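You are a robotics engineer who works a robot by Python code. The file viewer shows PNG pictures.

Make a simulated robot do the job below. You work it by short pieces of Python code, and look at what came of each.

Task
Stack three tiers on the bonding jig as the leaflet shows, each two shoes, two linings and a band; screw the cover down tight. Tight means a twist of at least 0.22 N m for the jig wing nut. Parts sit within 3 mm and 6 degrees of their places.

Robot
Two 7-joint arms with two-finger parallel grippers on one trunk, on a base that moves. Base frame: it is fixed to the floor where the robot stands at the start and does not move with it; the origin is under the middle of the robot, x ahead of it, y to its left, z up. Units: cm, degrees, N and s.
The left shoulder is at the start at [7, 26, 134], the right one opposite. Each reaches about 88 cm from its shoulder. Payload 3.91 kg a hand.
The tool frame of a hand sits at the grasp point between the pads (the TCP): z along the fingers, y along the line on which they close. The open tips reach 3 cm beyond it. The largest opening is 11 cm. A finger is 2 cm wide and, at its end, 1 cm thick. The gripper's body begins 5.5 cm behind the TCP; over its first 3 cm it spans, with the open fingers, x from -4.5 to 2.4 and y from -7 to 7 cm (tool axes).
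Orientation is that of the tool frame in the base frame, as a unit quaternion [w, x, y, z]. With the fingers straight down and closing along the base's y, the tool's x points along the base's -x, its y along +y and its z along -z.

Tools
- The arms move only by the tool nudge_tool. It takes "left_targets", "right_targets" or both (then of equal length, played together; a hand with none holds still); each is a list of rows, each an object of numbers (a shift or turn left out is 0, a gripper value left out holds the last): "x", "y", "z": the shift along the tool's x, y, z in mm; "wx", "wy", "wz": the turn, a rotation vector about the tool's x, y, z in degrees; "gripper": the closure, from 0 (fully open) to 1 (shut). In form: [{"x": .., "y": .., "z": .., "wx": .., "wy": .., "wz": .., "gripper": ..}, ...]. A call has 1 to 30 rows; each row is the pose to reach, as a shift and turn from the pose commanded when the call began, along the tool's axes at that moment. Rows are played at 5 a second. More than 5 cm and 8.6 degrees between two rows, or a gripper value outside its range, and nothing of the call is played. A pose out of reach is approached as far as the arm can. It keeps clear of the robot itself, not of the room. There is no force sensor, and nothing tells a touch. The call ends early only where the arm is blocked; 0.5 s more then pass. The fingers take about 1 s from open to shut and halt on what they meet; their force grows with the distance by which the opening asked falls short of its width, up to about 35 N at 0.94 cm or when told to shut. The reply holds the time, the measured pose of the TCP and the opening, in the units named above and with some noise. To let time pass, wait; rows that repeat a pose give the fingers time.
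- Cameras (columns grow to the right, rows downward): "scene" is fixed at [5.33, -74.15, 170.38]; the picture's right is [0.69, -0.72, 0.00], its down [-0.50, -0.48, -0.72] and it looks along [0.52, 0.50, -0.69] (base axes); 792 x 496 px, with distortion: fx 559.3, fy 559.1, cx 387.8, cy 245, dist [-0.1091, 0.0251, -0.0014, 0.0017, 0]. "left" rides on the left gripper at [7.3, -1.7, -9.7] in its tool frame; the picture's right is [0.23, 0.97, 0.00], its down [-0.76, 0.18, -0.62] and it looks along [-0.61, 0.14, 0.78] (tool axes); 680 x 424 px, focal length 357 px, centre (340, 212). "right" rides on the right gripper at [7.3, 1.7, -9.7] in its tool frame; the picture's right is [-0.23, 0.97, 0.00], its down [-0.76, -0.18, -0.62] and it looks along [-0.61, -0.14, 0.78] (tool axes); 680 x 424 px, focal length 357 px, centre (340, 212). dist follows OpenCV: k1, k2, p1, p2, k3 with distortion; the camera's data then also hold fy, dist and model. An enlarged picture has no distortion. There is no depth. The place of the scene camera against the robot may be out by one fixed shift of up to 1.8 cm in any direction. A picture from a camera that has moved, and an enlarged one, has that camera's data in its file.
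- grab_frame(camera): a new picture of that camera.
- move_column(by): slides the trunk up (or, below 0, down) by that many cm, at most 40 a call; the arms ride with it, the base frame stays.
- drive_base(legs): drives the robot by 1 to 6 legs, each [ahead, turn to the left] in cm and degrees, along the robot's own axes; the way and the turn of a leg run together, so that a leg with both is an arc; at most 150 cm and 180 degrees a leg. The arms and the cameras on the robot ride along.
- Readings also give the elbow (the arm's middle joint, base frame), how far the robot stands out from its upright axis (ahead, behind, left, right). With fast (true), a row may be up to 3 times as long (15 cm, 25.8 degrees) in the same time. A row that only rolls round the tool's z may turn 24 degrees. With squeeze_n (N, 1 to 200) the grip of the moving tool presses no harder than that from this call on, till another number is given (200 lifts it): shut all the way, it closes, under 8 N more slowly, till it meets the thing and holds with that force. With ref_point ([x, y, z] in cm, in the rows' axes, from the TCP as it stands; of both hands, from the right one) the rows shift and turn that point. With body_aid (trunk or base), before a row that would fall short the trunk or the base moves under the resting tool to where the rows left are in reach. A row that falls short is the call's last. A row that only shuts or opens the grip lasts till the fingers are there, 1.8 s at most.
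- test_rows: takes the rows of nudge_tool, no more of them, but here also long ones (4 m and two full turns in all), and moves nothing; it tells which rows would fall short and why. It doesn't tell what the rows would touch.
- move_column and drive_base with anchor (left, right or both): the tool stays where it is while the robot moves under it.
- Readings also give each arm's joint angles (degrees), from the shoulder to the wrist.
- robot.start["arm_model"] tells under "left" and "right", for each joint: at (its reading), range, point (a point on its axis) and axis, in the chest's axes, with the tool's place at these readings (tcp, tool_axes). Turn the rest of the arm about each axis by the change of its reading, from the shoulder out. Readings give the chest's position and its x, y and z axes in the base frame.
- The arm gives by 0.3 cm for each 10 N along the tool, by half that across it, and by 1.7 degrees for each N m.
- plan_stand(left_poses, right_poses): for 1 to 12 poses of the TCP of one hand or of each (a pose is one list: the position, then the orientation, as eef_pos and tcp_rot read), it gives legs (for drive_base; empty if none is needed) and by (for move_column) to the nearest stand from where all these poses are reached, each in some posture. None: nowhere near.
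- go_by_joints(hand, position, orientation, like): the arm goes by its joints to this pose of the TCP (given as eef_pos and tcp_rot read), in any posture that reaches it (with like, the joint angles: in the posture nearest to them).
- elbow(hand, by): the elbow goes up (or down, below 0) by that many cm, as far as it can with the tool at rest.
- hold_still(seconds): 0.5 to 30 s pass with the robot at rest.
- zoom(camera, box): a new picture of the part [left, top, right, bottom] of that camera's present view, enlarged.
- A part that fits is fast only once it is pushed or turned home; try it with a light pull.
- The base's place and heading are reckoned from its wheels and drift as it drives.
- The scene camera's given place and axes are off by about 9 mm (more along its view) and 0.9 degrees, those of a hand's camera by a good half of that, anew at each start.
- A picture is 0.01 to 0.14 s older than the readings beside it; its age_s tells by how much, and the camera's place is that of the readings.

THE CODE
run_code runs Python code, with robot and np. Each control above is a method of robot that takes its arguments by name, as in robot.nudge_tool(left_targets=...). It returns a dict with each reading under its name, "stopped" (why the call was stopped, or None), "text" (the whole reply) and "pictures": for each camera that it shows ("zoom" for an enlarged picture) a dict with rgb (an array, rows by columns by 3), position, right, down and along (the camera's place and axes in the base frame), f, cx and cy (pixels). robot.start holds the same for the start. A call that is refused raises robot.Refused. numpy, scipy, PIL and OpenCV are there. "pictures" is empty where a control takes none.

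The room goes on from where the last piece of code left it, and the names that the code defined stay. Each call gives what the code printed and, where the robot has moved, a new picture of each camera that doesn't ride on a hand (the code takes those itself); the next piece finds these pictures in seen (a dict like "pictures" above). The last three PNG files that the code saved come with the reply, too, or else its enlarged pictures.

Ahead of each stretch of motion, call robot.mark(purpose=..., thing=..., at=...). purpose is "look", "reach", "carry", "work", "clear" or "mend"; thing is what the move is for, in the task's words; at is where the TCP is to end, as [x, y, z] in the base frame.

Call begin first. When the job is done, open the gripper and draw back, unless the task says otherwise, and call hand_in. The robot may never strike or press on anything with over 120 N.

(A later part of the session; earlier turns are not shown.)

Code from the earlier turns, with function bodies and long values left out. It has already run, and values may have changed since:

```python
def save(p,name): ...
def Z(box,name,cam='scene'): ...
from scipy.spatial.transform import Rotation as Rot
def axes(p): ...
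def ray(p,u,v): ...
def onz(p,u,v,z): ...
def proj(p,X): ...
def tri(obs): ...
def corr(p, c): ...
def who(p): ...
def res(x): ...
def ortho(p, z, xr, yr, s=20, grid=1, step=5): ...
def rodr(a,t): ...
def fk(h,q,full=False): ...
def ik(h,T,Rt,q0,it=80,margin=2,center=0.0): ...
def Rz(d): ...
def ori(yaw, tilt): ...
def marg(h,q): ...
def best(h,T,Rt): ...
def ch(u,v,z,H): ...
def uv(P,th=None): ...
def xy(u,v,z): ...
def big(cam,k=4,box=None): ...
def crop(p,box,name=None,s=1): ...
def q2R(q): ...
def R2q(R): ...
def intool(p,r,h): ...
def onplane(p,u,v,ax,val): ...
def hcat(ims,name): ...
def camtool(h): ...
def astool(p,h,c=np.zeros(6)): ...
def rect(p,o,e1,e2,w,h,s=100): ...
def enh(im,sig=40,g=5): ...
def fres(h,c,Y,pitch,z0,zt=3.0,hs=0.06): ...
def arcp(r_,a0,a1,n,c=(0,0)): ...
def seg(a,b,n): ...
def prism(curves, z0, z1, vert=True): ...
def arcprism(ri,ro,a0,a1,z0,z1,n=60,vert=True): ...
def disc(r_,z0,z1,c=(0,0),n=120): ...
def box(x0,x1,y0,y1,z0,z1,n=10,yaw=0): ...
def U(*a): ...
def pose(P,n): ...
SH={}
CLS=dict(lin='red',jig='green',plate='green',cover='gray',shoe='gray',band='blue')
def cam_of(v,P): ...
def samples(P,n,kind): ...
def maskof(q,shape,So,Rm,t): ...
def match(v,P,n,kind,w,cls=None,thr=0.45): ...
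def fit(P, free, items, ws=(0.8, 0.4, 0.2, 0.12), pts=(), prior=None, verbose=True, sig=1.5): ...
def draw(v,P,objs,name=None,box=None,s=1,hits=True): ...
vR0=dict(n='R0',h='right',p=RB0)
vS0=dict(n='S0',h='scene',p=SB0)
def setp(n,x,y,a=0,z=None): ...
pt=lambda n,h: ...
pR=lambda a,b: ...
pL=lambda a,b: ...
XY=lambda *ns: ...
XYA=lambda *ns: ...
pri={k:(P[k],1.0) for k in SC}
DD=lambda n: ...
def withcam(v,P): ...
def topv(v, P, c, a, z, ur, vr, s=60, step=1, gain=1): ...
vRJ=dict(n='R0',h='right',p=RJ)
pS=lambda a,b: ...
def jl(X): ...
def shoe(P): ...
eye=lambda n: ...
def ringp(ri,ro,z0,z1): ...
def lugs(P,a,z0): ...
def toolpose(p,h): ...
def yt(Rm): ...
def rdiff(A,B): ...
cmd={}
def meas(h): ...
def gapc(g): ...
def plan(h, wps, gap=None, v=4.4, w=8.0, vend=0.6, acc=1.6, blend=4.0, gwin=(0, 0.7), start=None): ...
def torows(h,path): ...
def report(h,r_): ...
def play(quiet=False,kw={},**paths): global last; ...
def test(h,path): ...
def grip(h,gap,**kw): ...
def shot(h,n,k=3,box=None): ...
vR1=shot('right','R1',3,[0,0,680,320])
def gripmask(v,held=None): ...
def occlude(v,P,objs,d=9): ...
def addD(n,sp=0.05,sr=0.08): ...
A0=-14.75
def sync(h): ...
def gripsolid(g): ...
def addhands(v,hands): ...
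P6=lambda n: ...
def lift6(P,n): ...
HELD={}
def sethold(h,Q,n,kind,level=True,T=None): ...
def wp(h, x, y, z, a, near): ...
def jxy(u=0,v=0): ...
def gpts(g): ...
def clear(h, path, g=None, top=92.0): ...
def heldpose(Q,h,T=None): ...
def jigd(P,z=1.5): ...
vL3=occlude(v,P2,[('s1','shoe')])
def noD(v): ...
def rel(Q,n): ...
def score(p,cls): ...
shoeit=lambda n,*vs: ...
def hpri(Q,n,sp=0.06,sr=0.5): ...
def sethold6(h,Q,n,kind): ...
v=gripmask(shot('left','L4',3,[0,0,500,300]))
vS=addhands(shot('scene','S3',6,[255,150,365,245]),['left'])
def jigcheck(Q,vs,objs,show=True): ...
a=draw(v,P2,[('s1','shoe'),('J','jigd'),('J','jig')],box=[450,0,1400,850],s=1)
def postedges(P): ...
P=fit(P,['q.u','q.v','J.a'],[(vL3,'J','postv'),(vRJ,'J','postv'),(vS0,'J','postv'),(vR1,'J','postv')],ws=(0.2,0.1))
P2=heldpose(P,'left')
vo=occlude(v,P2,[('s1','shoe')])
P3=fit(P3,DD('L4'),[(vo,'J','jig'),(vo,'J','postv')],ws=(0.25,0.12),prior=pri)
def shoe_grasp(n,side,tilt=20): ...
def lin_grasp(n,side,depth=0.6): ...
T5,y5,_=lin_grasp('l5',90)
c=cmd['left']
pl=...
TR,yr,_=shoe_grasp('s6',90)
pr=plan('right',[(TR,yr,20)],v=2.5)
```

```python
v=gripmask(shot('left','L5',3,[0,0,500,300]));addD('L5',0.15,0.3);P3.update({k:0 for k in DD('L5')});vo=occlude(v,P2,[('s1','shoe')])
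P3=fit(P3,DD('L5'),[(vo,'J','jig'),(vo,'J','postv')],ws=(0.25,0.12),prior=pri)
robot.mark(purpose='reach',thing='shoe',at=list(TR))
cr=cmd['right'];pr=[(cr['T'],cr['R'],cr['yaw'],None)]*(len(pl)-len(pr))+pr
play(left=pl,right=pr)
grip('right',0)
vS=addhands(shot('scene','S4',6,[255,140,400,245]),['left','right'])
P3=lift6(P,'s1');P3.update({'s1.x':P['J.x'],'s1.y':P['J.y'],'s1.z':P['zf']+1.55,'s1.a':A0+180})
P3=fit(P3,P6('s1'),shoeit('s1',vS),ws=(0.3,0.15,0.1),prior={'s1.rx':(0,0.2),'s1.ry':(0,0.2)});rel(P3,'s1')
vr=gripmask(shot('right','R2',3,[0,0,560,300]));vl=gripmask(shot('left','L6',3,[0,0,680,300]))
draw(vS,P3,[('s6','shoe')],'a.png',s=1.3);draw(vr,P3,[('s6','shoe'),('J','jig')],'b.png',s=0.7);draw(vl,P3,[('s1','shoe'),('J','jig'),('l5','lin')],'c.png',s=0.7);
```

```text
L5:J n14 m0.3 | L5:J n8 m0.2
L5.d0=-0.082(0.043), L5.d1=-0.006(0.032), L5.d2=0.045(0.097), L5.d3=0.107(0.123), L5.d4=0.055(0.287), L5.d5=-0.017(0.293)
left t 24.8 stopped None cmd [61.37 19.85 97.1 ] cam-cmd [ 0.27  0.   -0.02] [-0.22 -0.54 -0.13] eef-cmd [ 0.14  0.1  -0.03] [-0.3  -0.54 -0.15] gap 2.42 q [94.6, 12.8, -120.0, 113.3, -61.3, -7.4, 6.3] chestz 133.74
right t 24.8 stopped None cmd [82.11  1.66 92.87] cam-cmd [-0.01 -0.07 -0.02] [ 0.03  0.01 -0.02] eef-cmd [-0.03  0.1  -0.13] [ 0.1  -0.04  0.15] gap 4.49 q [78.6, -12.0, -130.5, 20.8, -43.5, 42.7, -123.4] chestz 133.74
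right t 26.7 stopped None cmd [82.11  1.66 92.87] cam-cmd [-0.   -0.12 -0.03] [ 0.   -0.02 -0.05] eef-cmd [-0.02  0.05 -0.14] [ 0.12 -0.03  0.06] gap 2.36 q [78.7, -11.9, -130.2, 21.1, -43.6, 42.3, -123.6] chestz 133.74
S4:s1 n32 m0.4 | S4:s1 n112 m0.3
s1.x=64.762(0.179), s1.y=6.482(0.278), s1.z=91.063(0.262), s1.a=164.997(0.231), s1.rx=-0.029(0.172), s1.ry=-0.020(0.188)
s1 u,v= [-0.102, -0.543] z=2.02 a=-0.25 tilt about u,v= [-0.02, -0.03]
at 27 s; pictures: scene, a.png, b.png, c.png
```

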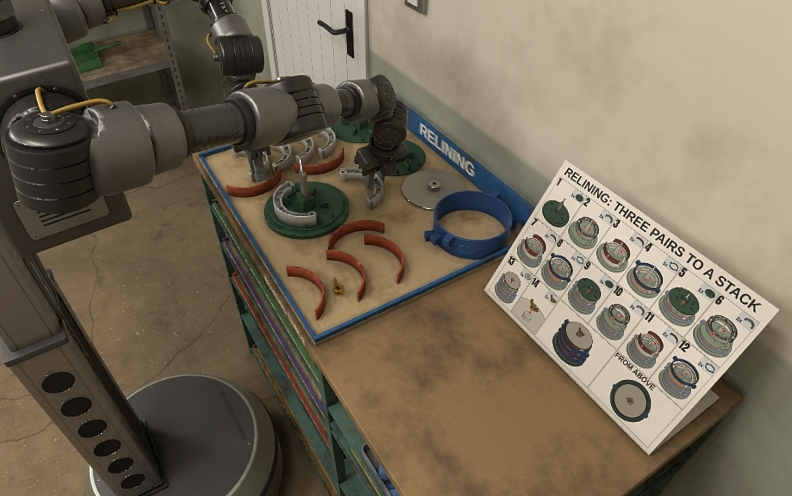

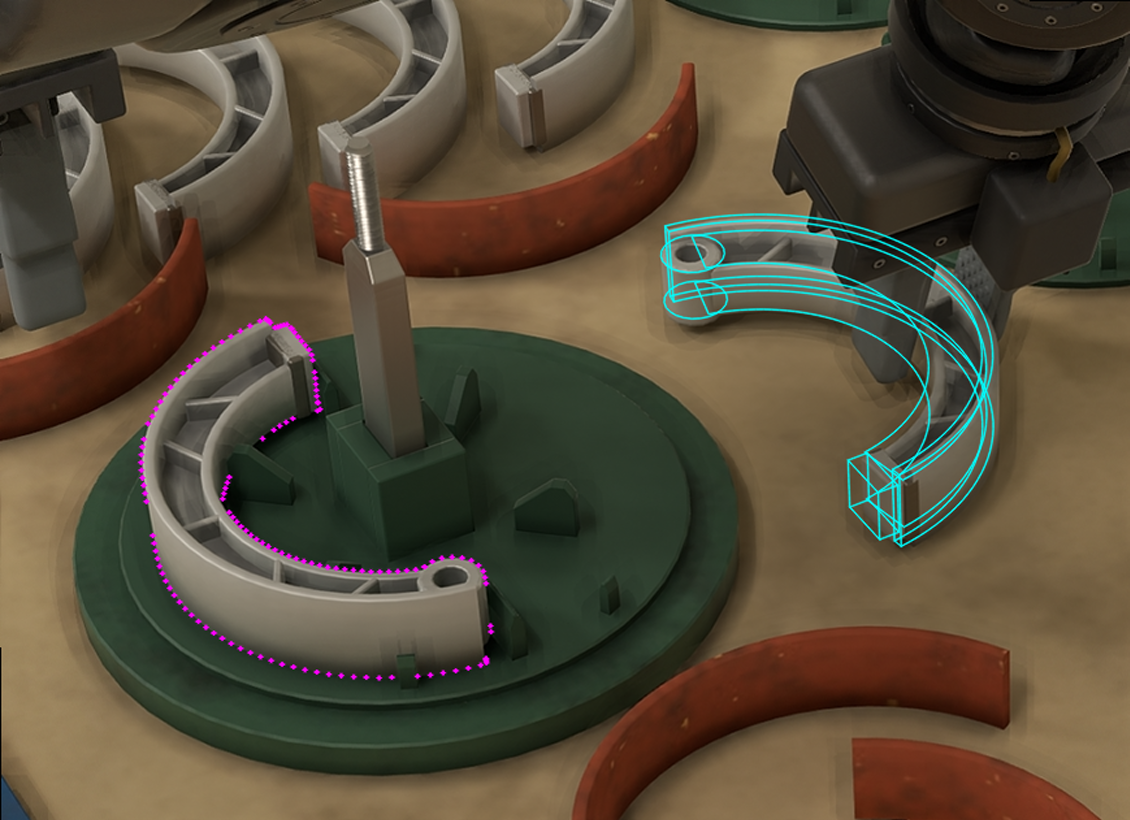

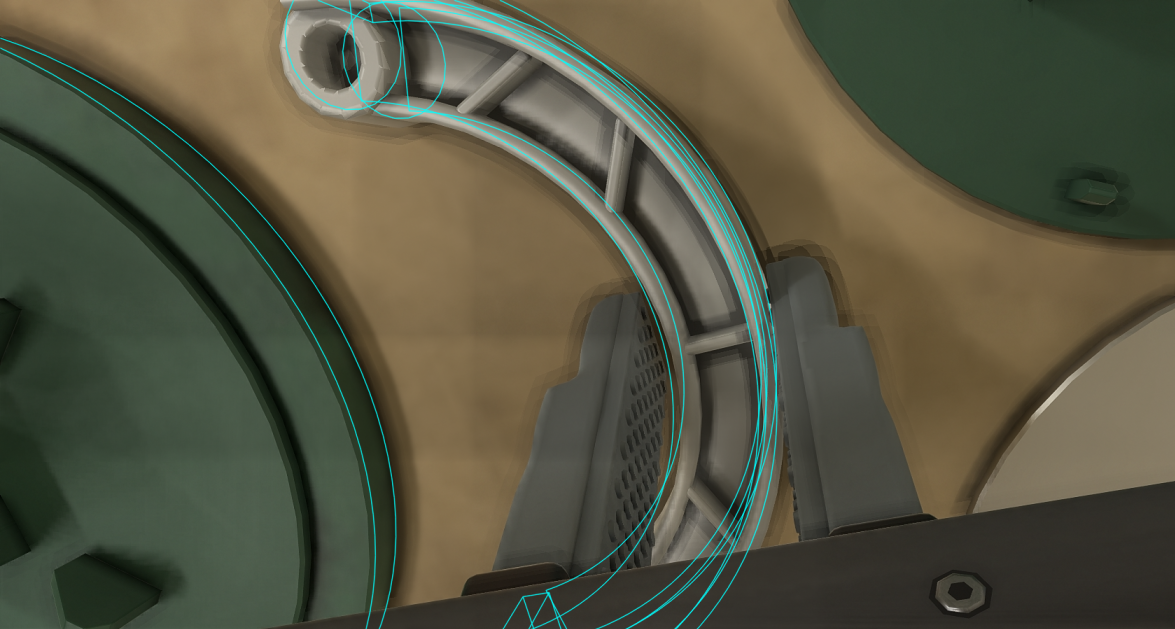

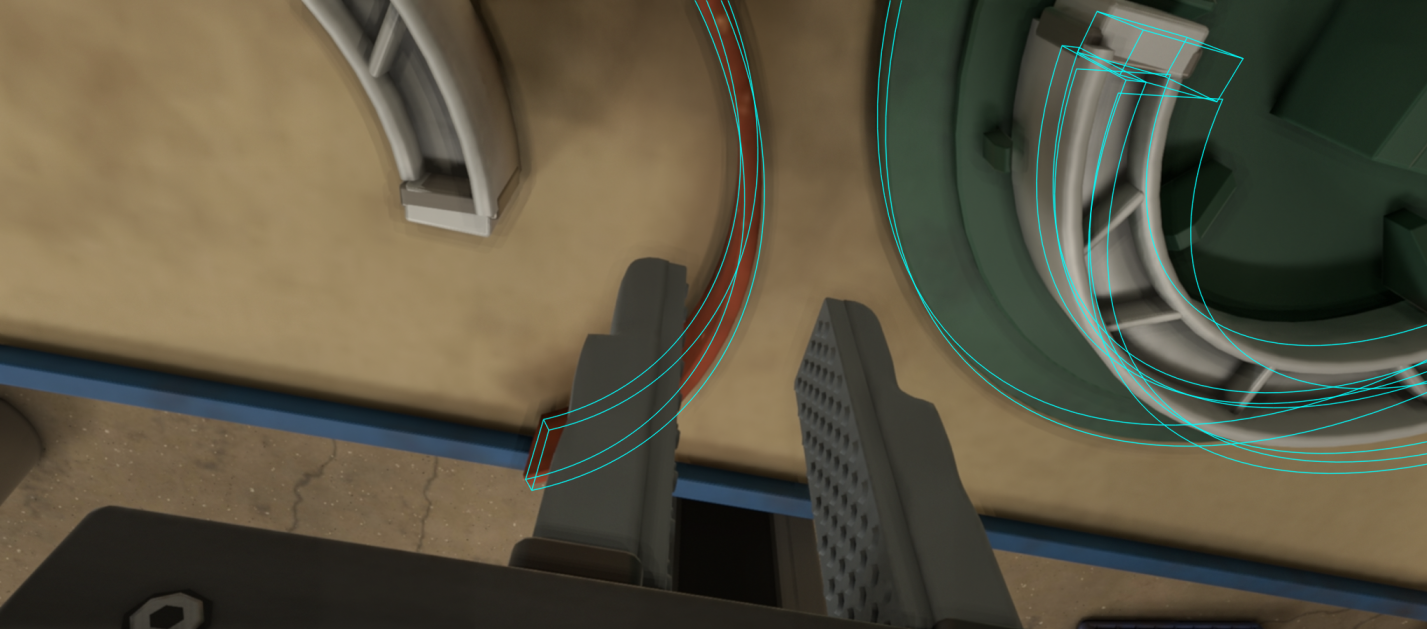

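```python
def sync(h,g=1.0):
    T,Rm=meas(h);c=cmd[h];Rn=Rot.from_rotvec(g*np.radians(rdiff(Rm,c['R']))).as_matrix()@c['R'];y=yt(Rn)[0]
    cmd[h]=dict(T=c['T']+g*(T-c['T']),R=Rn,yaw=y+360*np.round((c['yaw']-y)/360))
def withD(Q,*vs):
    Q=dict(Q)
    for w in vs:
        for i in range(6):Q.setdefault('%s.d%d'%(w['n'],i),0);pri['%s.d%d'%(w['n'],i)]=(0,0.08 if i<3 else 0.15)
    return Q
def showD(Q,*vs):
    for w in vs:print(w['n'],'offset',np.array([Q[k] for k in DD(w['n'])]).round(3).tolist())
def flat(n,z,sz=0.05,sr=0.2): return {n+'.rx':(0,sr),n+'.ry':(0,sr),n+'.z':(z,sz)}
Q=withD(lift6(lift6(P,'s1'),'s6'),vl,vr);Q.update({'s1.x':P['J.x']+0.08,'s1.y':P['J.y'],'s1.z':P['zf']+1.55,'s1.a':A0+180})
its=shoeit('s1',vS,vl)+[(occlude(vl,Q,[('s1','shoe')]),'J','jig'),(vl,'l5','lin'),(vl,'s2','shoe')]
Q=fit(Q,P6('s1')+DD('L6'),its,ws=(0.3,0.15,0.1),prior={**pri,**flat('s1',P['zf']+1.55,0.15,0.5)});rel(Q,'s1');showD(Q,vl)
its=shoeit('s6',vS,vr)+[(vr,'J','jig'),(vr,'pB','plate')]
Q=fit(Q,P6('s6')+DD('R2'),its,ws=(0.4,0.2,0.1),prior={**pri,**flat('s6',P['zf'],0.1,1)});rel(Q,'s6');rel(P,'s6');showD(Q,vr)
draw(vr,Q,[('s6','shoe'),('J','jig')],'b.png',s=0.7);
```

```text
S4:s1 n32 m0.4 | S4:s1 n111 m0.5 | L6:s1 n13 m0.2 | L6:s1 n58 m0.6 | L6:J n27 m0.2 | L6:l5 n67 m0.3 | L6:s2 n25 m1.3
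s1.x=65.043(0.015), s1.y=6.914(0.019), s1.z=90.655(0.026), s1.a=165.038(0.138), s1.rx=0.111(0.193), s1.ry=-0.033(0.264), L6.d0=-0.141(0.019), L6.d1=-0.059(0.013), L6.d2=0.029(0.022), L6.d3=0.065(0.100), L6.d4=-0.022(0.125), L6.d5=0.008(0.060)
s1 u,v= [0.06, -0.054] z=1.61 a=-0.21 tilt about u,v= [0.12, -0.0]
L6 offset [-0.141, -0.059, 0.029, 0.065, -0.022, 0.008]
S4:s6 n99 m0.5 | S4:s6 n0 m0.0 | R2:s6 n53 m0.3 | R2:s6 n0 m0.0 | R2:J n24 m0.2 | R2:pB n40 m0.6
s6.x=76.267(0.014), s6.y=3.755(0.019), s6.z=89.061(0.031), s6.a=-12.288(0.203), s6.rx=0.297(0.252), s6.ry=0.095(0.326), R2.d0=0.001(0.015), R2.d1=-0.014(0.014), R2.d2=0.004(0.027), R2.d3=-0.003(0.143), R2.d4=0.005(0.138), R2.d5=0.009(0.060)
s6 u,v= [11.718, -0.251] z=0.01 a=2.46 tilt about u,v= [0.26, 0.17]
s6 u,v= [11.63, -0.007] z=0.00 a=0.24 tilt about u,v= [0.0, 0.0]
R2 offset [0.001, -0.014, 0.004, -0.003, 0.005, 0.009]
at 27 s; pictures: b.png
```

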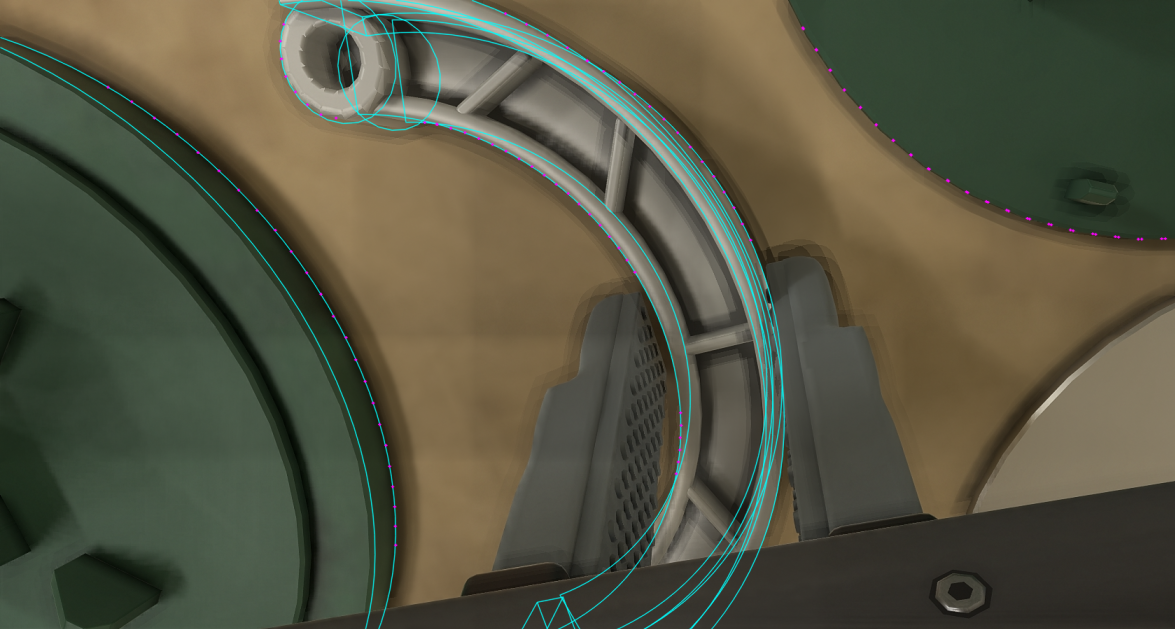

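```python
for k in P6('s1'):P[k]=Q[k]
ZP=[P['zf']+1.6]
def realpose(Q,v):
    d=np.array([Q.get(k,0) for k in DD(v['n'])]);Rm=Rot.from_rotvec(np.radians(d[3:])).as_matrix();return v['T']+d[:3],Rm@v['R']
def sethold6(h,Q,n,kind,v):
    Tt,Rt=realpose(Q,v);Rm,t=pose(Q,n);HELD[h]=dict(n=n,kind=kind,R=Rt.T@Rm,t=Rt.T@(t-Tt))
def syncv(h,Q,v,g=1.0):
    T,Rm=realpose(Q,v);c=cmd[h];print(h,'real-cmd',T-c['T'],rdiff(Rm,c['R']));Rn=Rot.from_rotvec(g*np.radians(rdiff(Rm,c['R']))).as_matrix()@c['R'];y=yt(Rn)[0]
    cmd[h]=dict(T=c['T']+g*(T-c['T']),R=Rn,yaw=y+360*np.round((c['yaw']-y)/360))
syncv('left',Q,vl,0.8);syncv('right',Q,vr,0.6)
Q.update({'s6.rx':0.1,'s6.ry':0.0});sethold6('right',Q,'s6','shoe',vr);print(HELD['right'])
W=[wp('right',Q['s6.x'],Q['s6.y'],ZP[0]+4.3,Q['s6.a'],75),wp('right',*jxy(0.6),ZP[0]+4.3,A0,75),wp('right',*jxy(),ZP[0]+3.5,A0,75)]
path=plan('right',W,blend=3,v=3.5);clear('right',path,2.3);test('right',path)
robot.mark(purpose='carry',thing='shoe',at=list(wp('right',*jxy(),ZP[0],A0,75)[0]))
play(right=path)
def look(h,name,hbox=(0,0,560,300),sbox=(255,140,365,245)):
    v=gripmask(shot(h,h[0].upper()+name,3,list(hbox)));vs=addhands(shot('scene','S'+name,6,list(sbox)),['left','right']);return v,vs
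v,vS=look('right','7');Q=withD(heldpose(P,'right'),v);fit.M=[]
draw(v,Q,[('s6','shoe'),('s1','shoe'),('J','jig'),('J','post')],'a.png',s=0.8);draw(vS,Q,[('s6','shoe')],'b.png',s=1.3);
```

```text
left real-cmd [ 0.14 -0.06  0.02] [-0.17 -0.57 -0.2 ]
right real-cmd [-0.   -0.14 -0.02] [-0.   -0.02 -0.04]
{'n': 's6', 'kind': 'shoe', 'R': array([[ 0.04,  0.94,  0.34],
       [ 1.  , -0.04,  0.  ],
       [ 0.01,  0.34, -0.94]]), 't': array([-0.64, -6.22,  3.79])}
hand-post [11.3, 11.4, 9.1, 5.8, 3.1, 1.3, 0.4]
part-post [12.0, 11.7, 9.4, 6.8, 5.1, 4.3, 4.2]
part z [90.6, 93.5, 94.9, 94.9, 94.9, 94.8, 94.1]
7 rows: every row is in reach
right t 28.5 stopped None cmd [70.74  4.51 97.93] cam-cmd [-0.06 -0.03  0.08] [ 0.12  0.07 -0.08] eef-cmd [ 0.1  -0.04  0.04] [0.19 0.02 0.01] gap 2.35 q [83.9, 11.3, -102.6, 81.0, -56.3, 2.2, -107.1] chestz 133.74
at 29 s; pictures: scene, a.png, b.png
```

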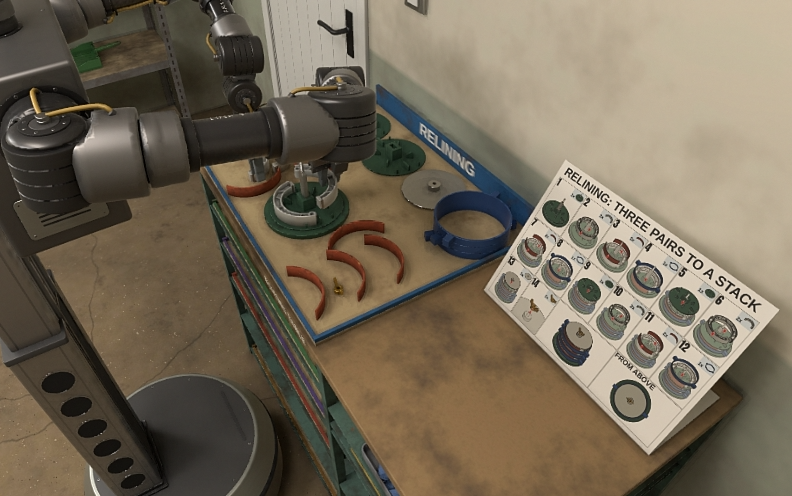

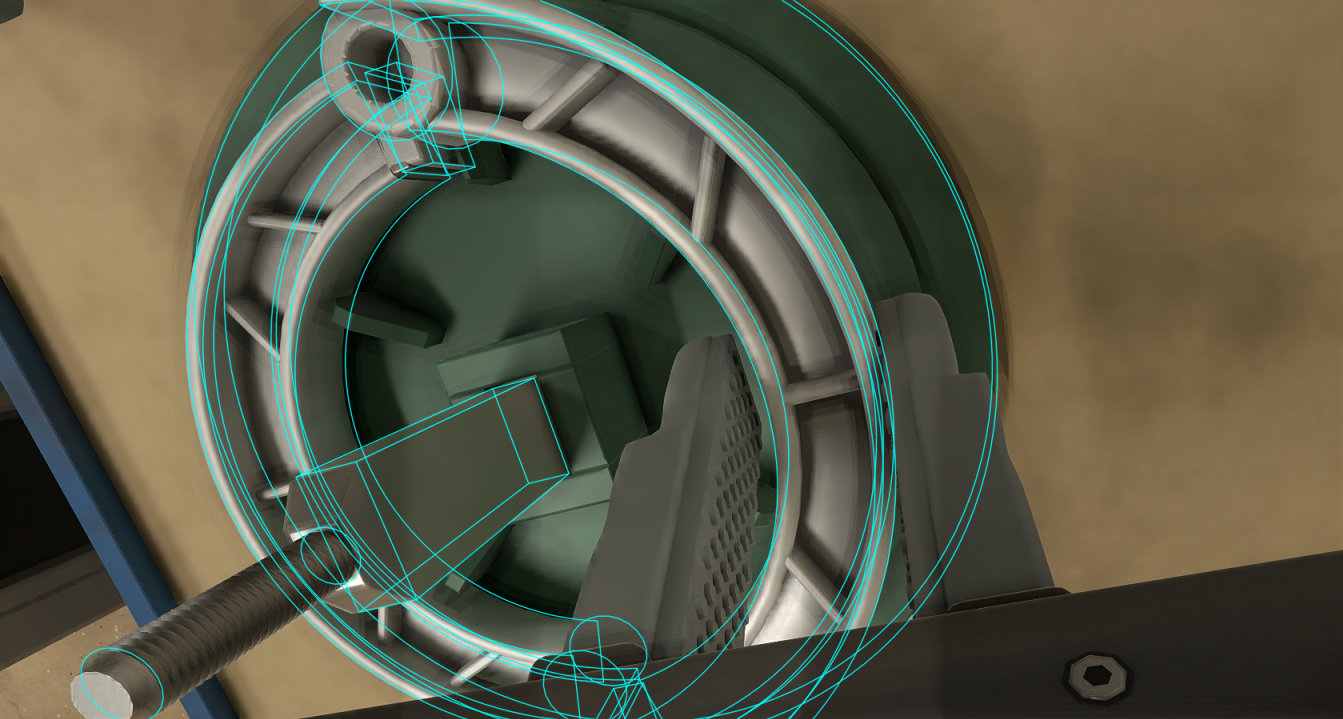

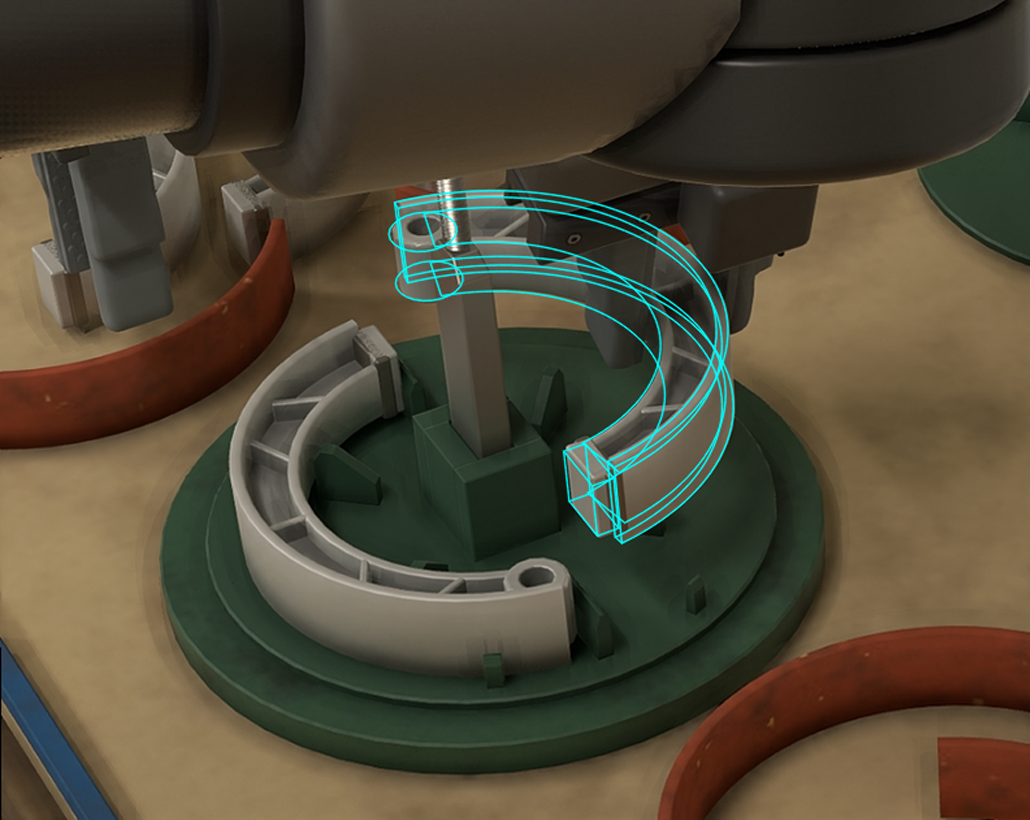

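```python
def locate(h,v,vs,static,heldit,sp=0.04,sr=0.35,occ=(),refit=True):
    # tie the hand picture to the fixed parts, then refit the held part
    Q=withD(P,v);n=HELD[h]['n'] if h in HELD else None
    if n:Q=heldpose(Q,h)
    ho=[(n,HELD[h]['kind'])] if n else []
    its=[(occlude(v,Q,ho+[o for o in occ if o[0]!=it[0]]),)+tuple(it) for it in static]
    Q=fit(Q,DD(v['n']),its,ws=(0.25,0.12),prior=pri,verbose=False);print([(it[1],len(m[0])) for it,m in fit.M],'sd',np.round(list(fit.sd.values()),2).tolist());showD(Q,v)
    if n:
        Q=heldpose(Q,h,realpose(Q,v));rel(Q,n)
        if refit:
            Q=fit(Q,P6(n),heldit,ws=(0.25,0.12),prior=hpri(Q,n,sp,sr),verbose=False);print([(it[0]['n'],len(m[0])) for it,m in fit.M],'sd',np.round(list(fit.sd.values()),2).tolist());rel(Q,n)
    return Q
st=[('J','jig'),('J','postv'),('s1','shoe','gray'),('s1','shoe','-green')]
Q=locate('right',v,vS,st,shoeit('s6',v,vS),occ=[('s1','shoe'),('J','post')])
sethold6('right',Q,'s6','shoe',v);syncv('right',Q,v,0.7)
W=[wp('right',*jxy(0.0),ZP[0]+2.4,A0,75),wp('right',*jxy(-0.05),ZP[0]+0.0,A0,75)]
play(right=plan('right',W,v=1.0,w=2,vend=0.35,blend=0.5))
v,vS=look('right','8')
Q=locate('right',v,vS,st,shoeit('s6',v,vS),occ=[('s1','shoe'),('J','post')])
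crop(v['p'],[0,0,2000,2000],'a.png',0.7);crop(vS['p'],[0,0,2000,2000],'b.png',1.3);
```

```text
[('J', 29), ('J', 14), ('s1', 22), ('s1', 30)] sd [0.02, 0.02, 0.03, 0.08, 0.13, 0.15]
R7 offset [0.028, -0.003, -0.018, -0.126, -0.033, -0.005]
s6 u,v= [-0.023, -0.033] z=5.16 a=-0.08 tilt about u,v= [-0.02, 0.04]
[('R7', 0), ('R7', 34), ('S7', 32), ('S7', 66)] sd [0.01, 0.01, 0.02, 0.17, 0.19, 0.24]
s6 u,v= [-0.014, -0.024] z=5.18 a=-0.28 tilt about u,v= [0.27, -0.04]
right real-cmd [-0.03 -0.03  0.06] [-0.01  0.04 -0.08]
right t 29.9 stopped None cmd [70.7   4.55 94.41] cam-cmd [-0.01 -0.11  0.1 ] [0.1  0.3  0.32] eef-cmd [ 0.15  0.09 -0.05] [0.08 0.23 0.44] gap 2.35 q [80.7, 9.9, -104.6, 76.8, -53.9, 1.9, -110.5] chestz 133.74
[('J', 20), ('J', 6), ('s1', 25), ('s1', 25)] sd [0.02, 0.02, 0.03, 0.11, 0.14, 0.15]
R8 offset [0.046, 0.049, -0.082, -0.113, -0.075, -0.023]
s6 u,v= [-0.014, -0.086] z=1.64 a=0.30 tilt about u,v= [-0.07, 0.21]
[('R8', 0), ('R8', 28), ('S8', 14), ('S8', 72)] sd [0.01, 0.02, 0.03, 0.19, 0.22, 0.25]
s6 u,v= [-0.001, -0.102] z=1.64 a=0.34 tilt about u,v= [-0.09, 0.32]
at 30 s; pictures: scene, a.png, b.png
```

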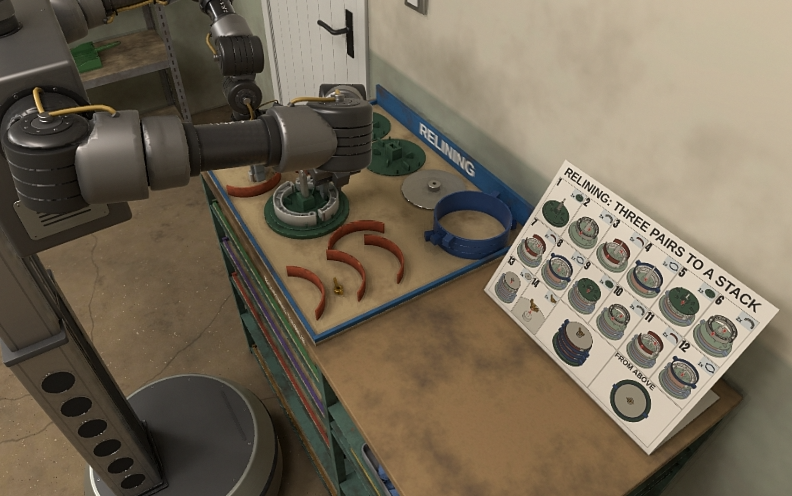

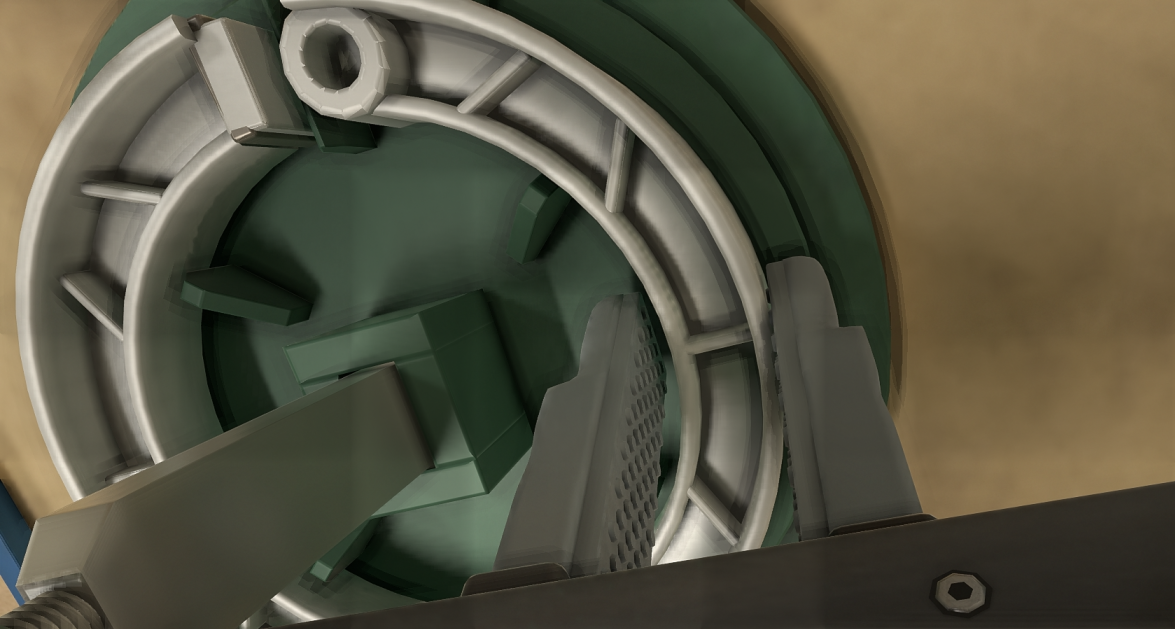

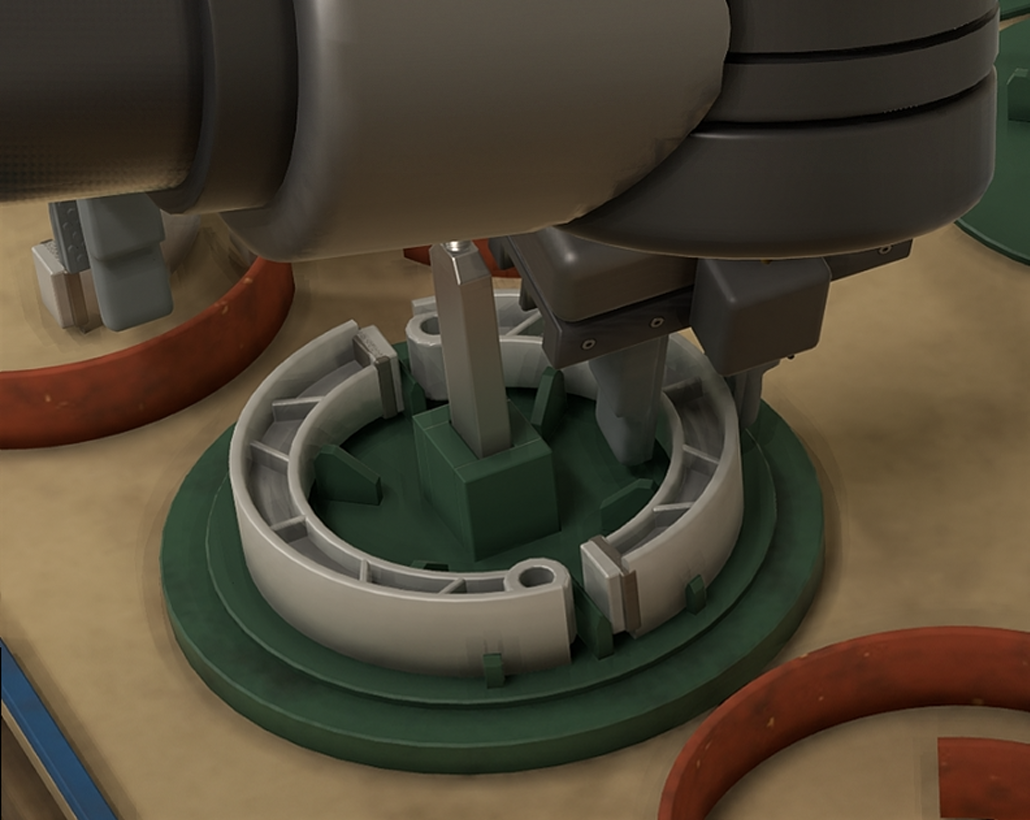

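```python
def shift(h,du=0,dv=0,dz=0,n=1,da=0,quiet=False,kw={}):
    c=cmd[h];d=Rz(A0)@[du,dv,dz];return play(quiet=quiet,kw=kw,**{h:[(c['T']+d*(i+1)/n,Rz(da*(i+1)/n)@c['R'],c['yaw']+da*(i+1)/n,None) for i in range(n)]})
shift('right',-0.07,0.09,0)
v,vS=look('right','9')
Q=locate('right',v,vS,st,shoeit('s6',v,vS),occ=[('s1','shoe'),('J','post')])
```

```text
right t 30.2 stopped None cmd [70.66  4.66 94.41] cam-cmd [ 0.04 -0.2   0.1 ] [0.09 0.27 0.27] eef-cmd [ 0.2  -0.02 -0.05] [0.09 0.26 0.28] gap 2.35 q [80.7, 9.9, -104.6, 76.8, -53.9, 1.8, -110.5] chestz 133.74
[('J', 20), ('J', 6), ('s1', 24), ('s1', 25)] sd [0.02, 0.02, 0.03, 0.11, 0.14, 0.15]
R9 offset [0.052, 0.037, -0.08, -0.129, -0.065, -0.028]
s6 u,v= [-0.001, -0.079] z=1.64 a=0.24 tilt about u,v= [-0.09, 0.19]
[('R9', 0), ('R9', 30), ('S9', 12), ('S9', 62)] sd [0.01, 0.02, 0.03, 0.17, 0.21, 0.25]
s6 u,v= [0.008, -0.084] z=1.65 a=0.36 tilt about u,v= [-0.14, 0.22]
at 30 s; pictures: scene, 287_zoom.png, 288_zoom.png, 289_zoom.png
```

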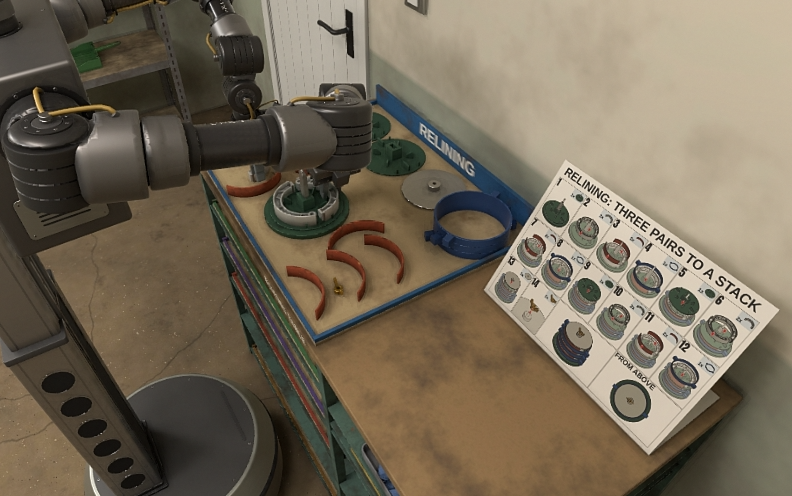

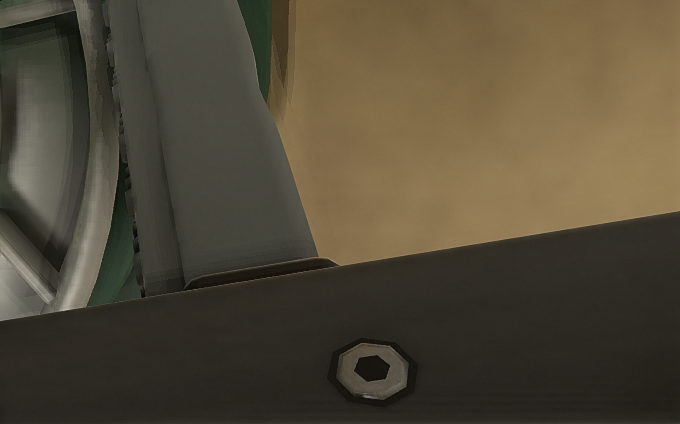

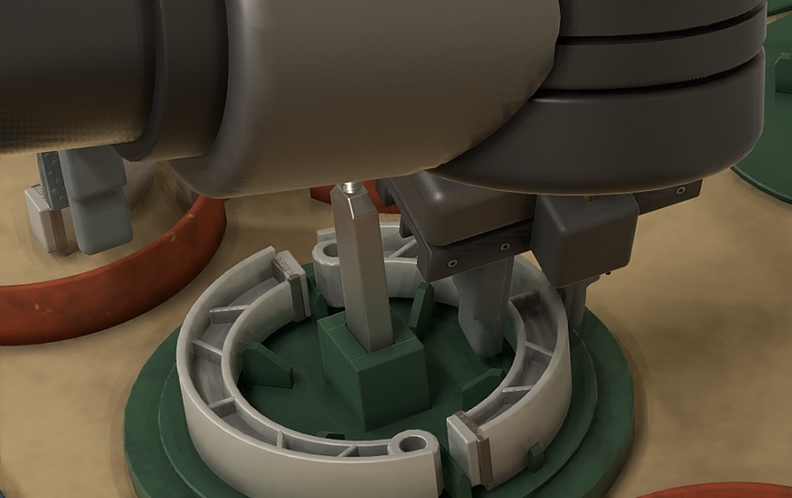

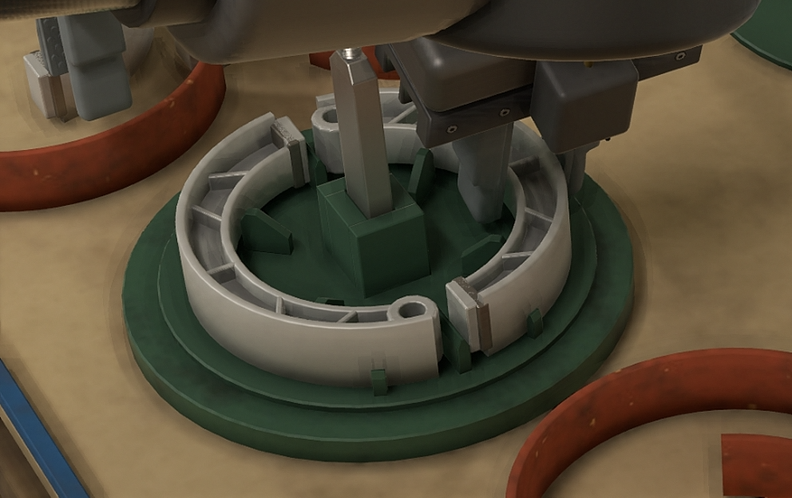

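```python
for k in P6('s6'):P[k]=Q[k]
robot.mark(purpose='clear',thing='shoe',at=list(cmd['right']['T']+[0,0,6]))
grip('right',3.7);HELD.pop('right')
c=cmd['right'];c['T']=c['T']-Rz(A0)@[-0.05,0.07,0]*0
T3,y3,_=lin_grasp('l3',90,0.55);T5,y5,_=lin_grasp('l5',90,0.55)
pr=plan('right',[(c['T']+[0,0,6.5],c['yaw'],20),(T3+[0,1.5,6.5],y3,2),(T3+[0,0,2.5],y3,0)],gap=2.2,gwin=(0.4,0.9),blend=3);clear('right',pr);test('right',pr)
pl=plan('left',[(T5,y5,0)],v=1.5,vend=0.4);cl=cmd['left'];pl=[(cl['T'],cl['R'],cl['yaw'],None)]*(len(pr)-len(pl))+pl
robot.mark(purpose='reach',thing='lining',at=list(T5))
play(left=pl,right=pr)
v,vS=look('left','10',(0,0,680,300),(215,140,365,245))
Q=locate('left',v,vS,[('J','jig'),('l5','lin'),('s1','shoe','gray'),('s1','shoe','-green')],[],occ=[('s1','shoe')])
T,Rm=realpose(Q,v);print('real-cmd',T-cmd['left']['T'],rdiff(Rm,cmd['left']['R']),'tip depth',P['zf']+P['l.h']-(T[2]-3))
draw(v,Q,[('l5','lin'),('J','jig')],'a.png',s=0.6);crop(vS['p'],[0,0,2000,2000],'b.png',1.3);
```

```text
right t 30.9 stopped None cmd [70.66  4.66 94.41] cam-cmd [-0.16 -0.14 -0.04] [0.24 0.22 0.16] eef-cmd [-0.1   0.03 -0.07] [0.25 0.24 0.28] gap 3.71 q [80.6, 10.0, -104.5, 77.2, -53.7, 1.6, -110.4] chestz 133.74
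hand-post [0.2, 1.1, 3.1, 6.6, 10.7, 12.6, 14.8, 16.0, 16.3, 16.3]
hand z [92.8, 95.7, 97.7, 97.7, 97.6, 97.6, 97.6, 96.3, 94.6, 93.6]
10 rows: every row is in reach
left t 33.6 stopped None cmd [61.37 19.85 94.15] cam-cmd [ 0.06  0.13 -0.12] [ 0.12 -0.23 -0.06] eef-cmd [-0.01  0.05  0.03] [ 0.08 -0.24 -0.26] gap 2.42 q [90.7, 12.0, -121.8, 109.9, -59.8, -9.8, 3.8] chestz 134.05
right t 33.6 stopped None cmd [ 68.43 -18.27  96.65] cam-cmd [-0.02  0.03 -0.1 ] [ 0.18 -0.18 -0.01] eef-cmd [-0.04  0.07 -0.15] [ 0.14 -0.18  0.08] gap 2.24 q [89.8, 23.6, -115.3, 77.5, -64.8, 5.1, -124.0] chestz 134.05
[('J', 23), ('l5', 61), ('s1', 10), ('s1', 52)] sd [0.01, 0.01, 0.02, 0.11, 0.11, 0.06]
L10 offset [-0.115, -0.093, 0.104, 0.028, -0.048, -0.069]
real-cmd [-0.06  0.04 -0.01] [ 0.15 -0.28 -0.13] tip depth 0.5631654232832233
at 34 s; pictures: scene, a.png, b.png
```

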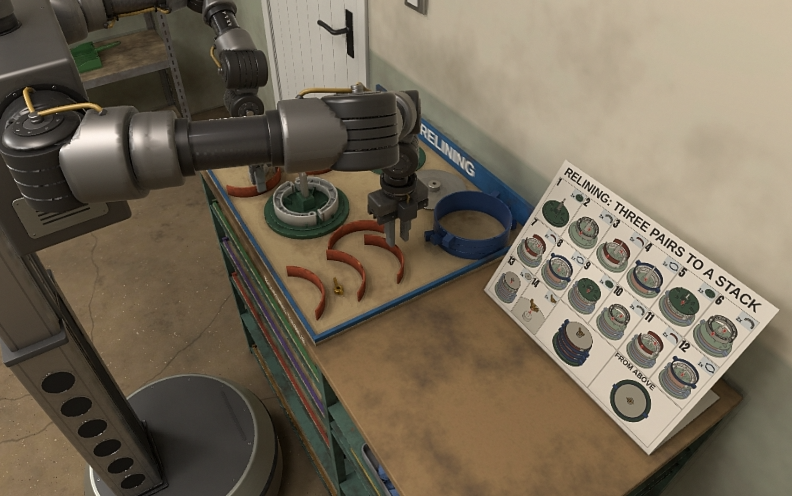

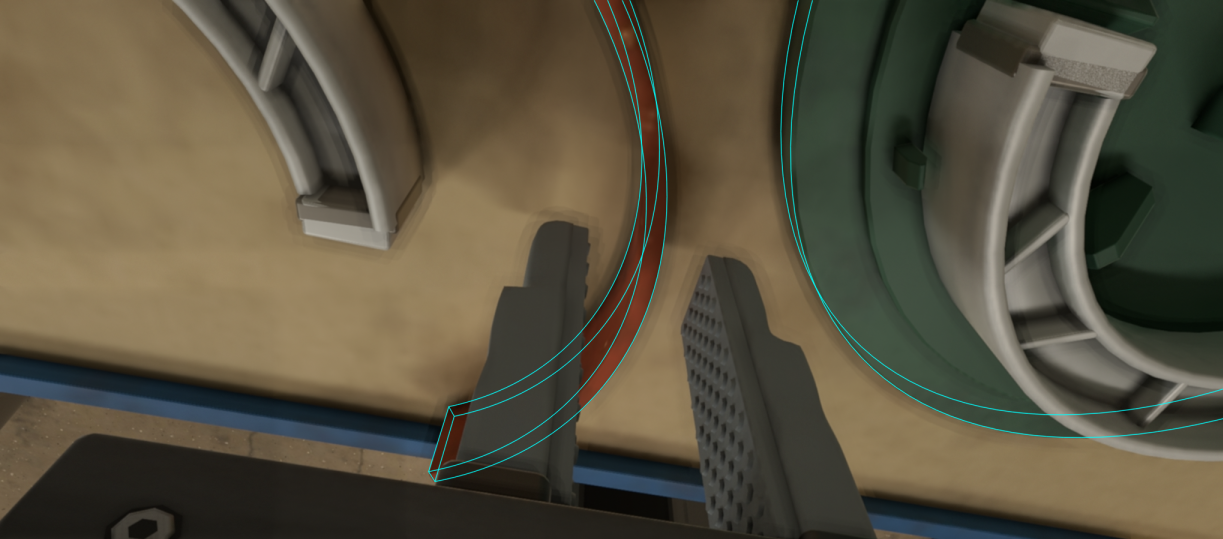

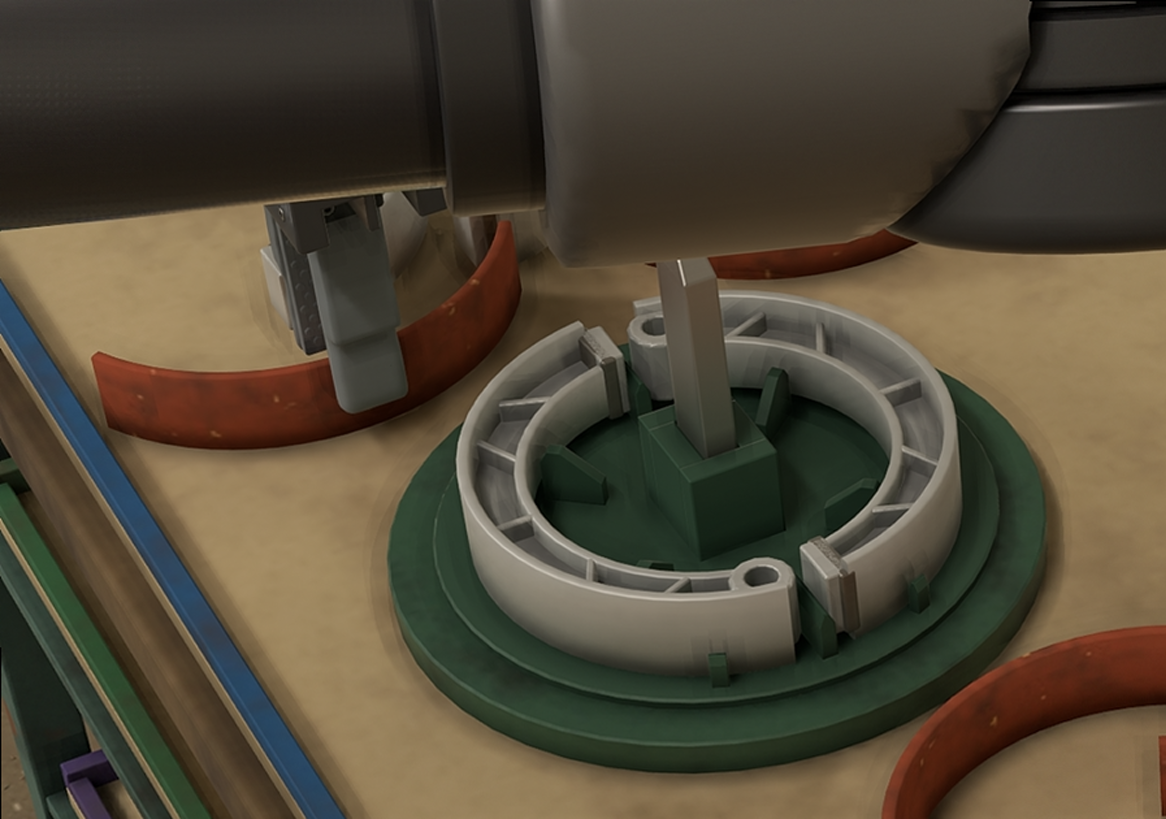

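```python
Q=fit(P,XYA('s1','s6'),shoeit('s1',occlude(vS,P,[('J','post')]))+shoeit('s6',occlude(vS,P,[('J','post')])),ws=(0.2,0.1),verbose=False)
for n in('s1','s6'):
    Q[n+'.z']=ZP[0]
Q=fit(Q,XYA('s1','s6'),shoeit('s1',occlude(vS,P,[('J','post')]))+shoeit('s6',occlude(vS,P,[('J','post')])),ws=(0.2,0.1),verbose=False);rel(Q,'s1');rel(Q,'s6')
for k in P6('s1')+P6('s6'):P[k]=Q[k]
grip('left',0)
v,vS=look('left','11',(0,0,680,300),(215,140,365,245))
Q=locate('left',v,vS,[('J','jig'),('s2','shoe'),('s1','shoe','gray'),('s1','shoe','-green')],[],occ=[('s1','shoe')])
Q=lift6(Q,'l5');Q=fit(Q,P6('l5'),[(v,'l5','lin'),(vS,'l5','lin')],ws=(0.3,0.15,0.1),prior=hpri(Q,'l5',0.3,3));rel(Q,'l5');rel(P,'l5')
draw(v,Q,[('l5','lin')],'a.png',[500,0,1500,900],s=0.8);
```

```text
s1 u,v= [0.054, -0.046] z=1.60 a=-0.19 tilt about u,v= [0.12, -0.0]
s6 u,v= [-0.087, -0.012] z=1.60 a=0.21 tilt about u,v= [-0.14, 0.22]
left t 34.4 stopped None cmd [61.37 19.85 94.15] cam-cmd [ 0.05  0.13 -0.1 ] [-0.29  0.18 -0.25] eef-cmd [0.01 0.04 0.01] [-0.33  0.16 -0.26] gap 0.37 q [90.6, 12.4, -121.7, 109.8, -59.4, -9.6, 3.3] chestz 134.05
[('J', 26), ('s2', 27), ('s1', 11), ('s1', 50)] sd [0.01, 0.01, 0.01, 0.11, 0.11, 0.08]
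L11 offset [-0.078, -0.095, 0.055, 0.098, -0.103, 0.05]
L11:l5 n47 m0.3 | S11:l5 n125 m0.3
l5.x=63.343(0.014), l5.y=27.274(0.010), l5.z=89.048(0.038), l5.a=-104.996(0.257), l5.rx=-0.011(0.276), l5.ry=-0.189(0.225)
l5 u,v= [-6.768, 19.203] z=0.00 a=89.75 tilt about u,v= [0.04, -0.19]
l5 u,v= [-6.78, 19.149] z=0.00 a=89.95 tilt about u,v= [0.0, 0.0]
at 34 s; pictures: scene, a.png
```

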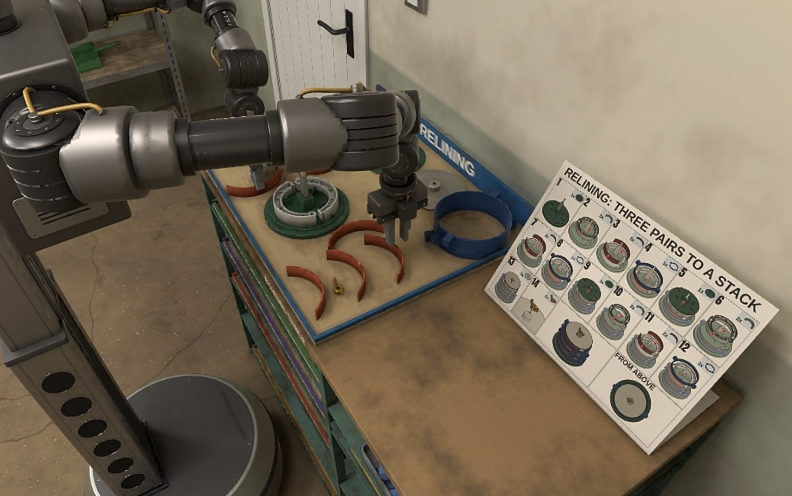

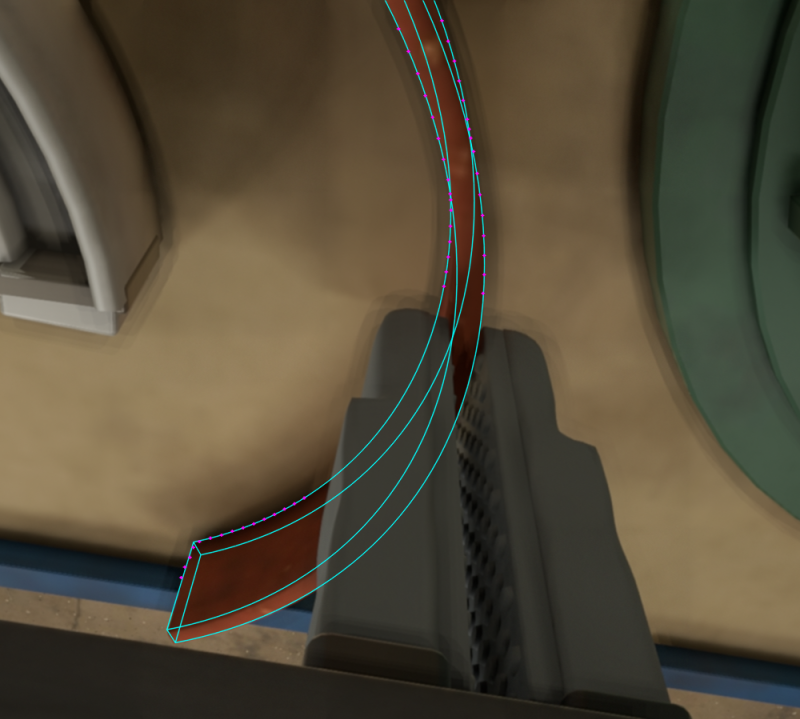

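```python
sethold6('left',Q,'l5','lin',v);syncv('left',Q,v,0.3);print(HELD['left'])
W=[wp('left',Q['l5.x'],Q['l5.y'],ZP[0]+3.6,Q['l5.a'],-15),wp('left',*jxy(-6,7),ZP[0]+4.2,A0-150,-75),wp('left',*jxy(-1.5,0),ZP[0]+4.0,A0-180,-105),wp('left',*jxy(-0.25),ZP[0]+3.2,A0-180,-105)]
path=plan('left',W,blend=2.5,v=3.6,w=7);clear('left',path,0.4);test('left',path)
```

```text
left real-cmd [-0.03  0.03 -0.05] [-0.19  0.08 -0.2 ]
{'n': 'l5', 'kind': 'lin', 'R': array([[ 0.,  1., -0.],
       [ 1.,  0.,  0.],
       [ 0., -0., -1.]]), 't': array([ 0.02, -7.68,  5.02])}
hand-post [6.4, 7.0, 7.2, 7.4, 5.8, 4.8, 4.6, 4.7, 4.5, 5.3, 6.6, 5.9, 4.9, 4.2, 3.9, 3.0, 2.0]
part-post [11.3, 11.2, 10.2, 9.1, 7.9, 6.6, 5.3, 4.0, 3.4, 3.7, 4.4, 4.7, 5.1, 5.9, 6.6, 6.9, 6.4]
part z [90.6, 93.5, 94.3, 94.4, 94.5, 94.5, 94.6, 94.7, 94.7, 94.8, 94.8, 94.8, 94.8, 94.7, 94.7, 94.4, 93.8]
17 rows: every row is in reach
at 34 s; pictures: scene
```

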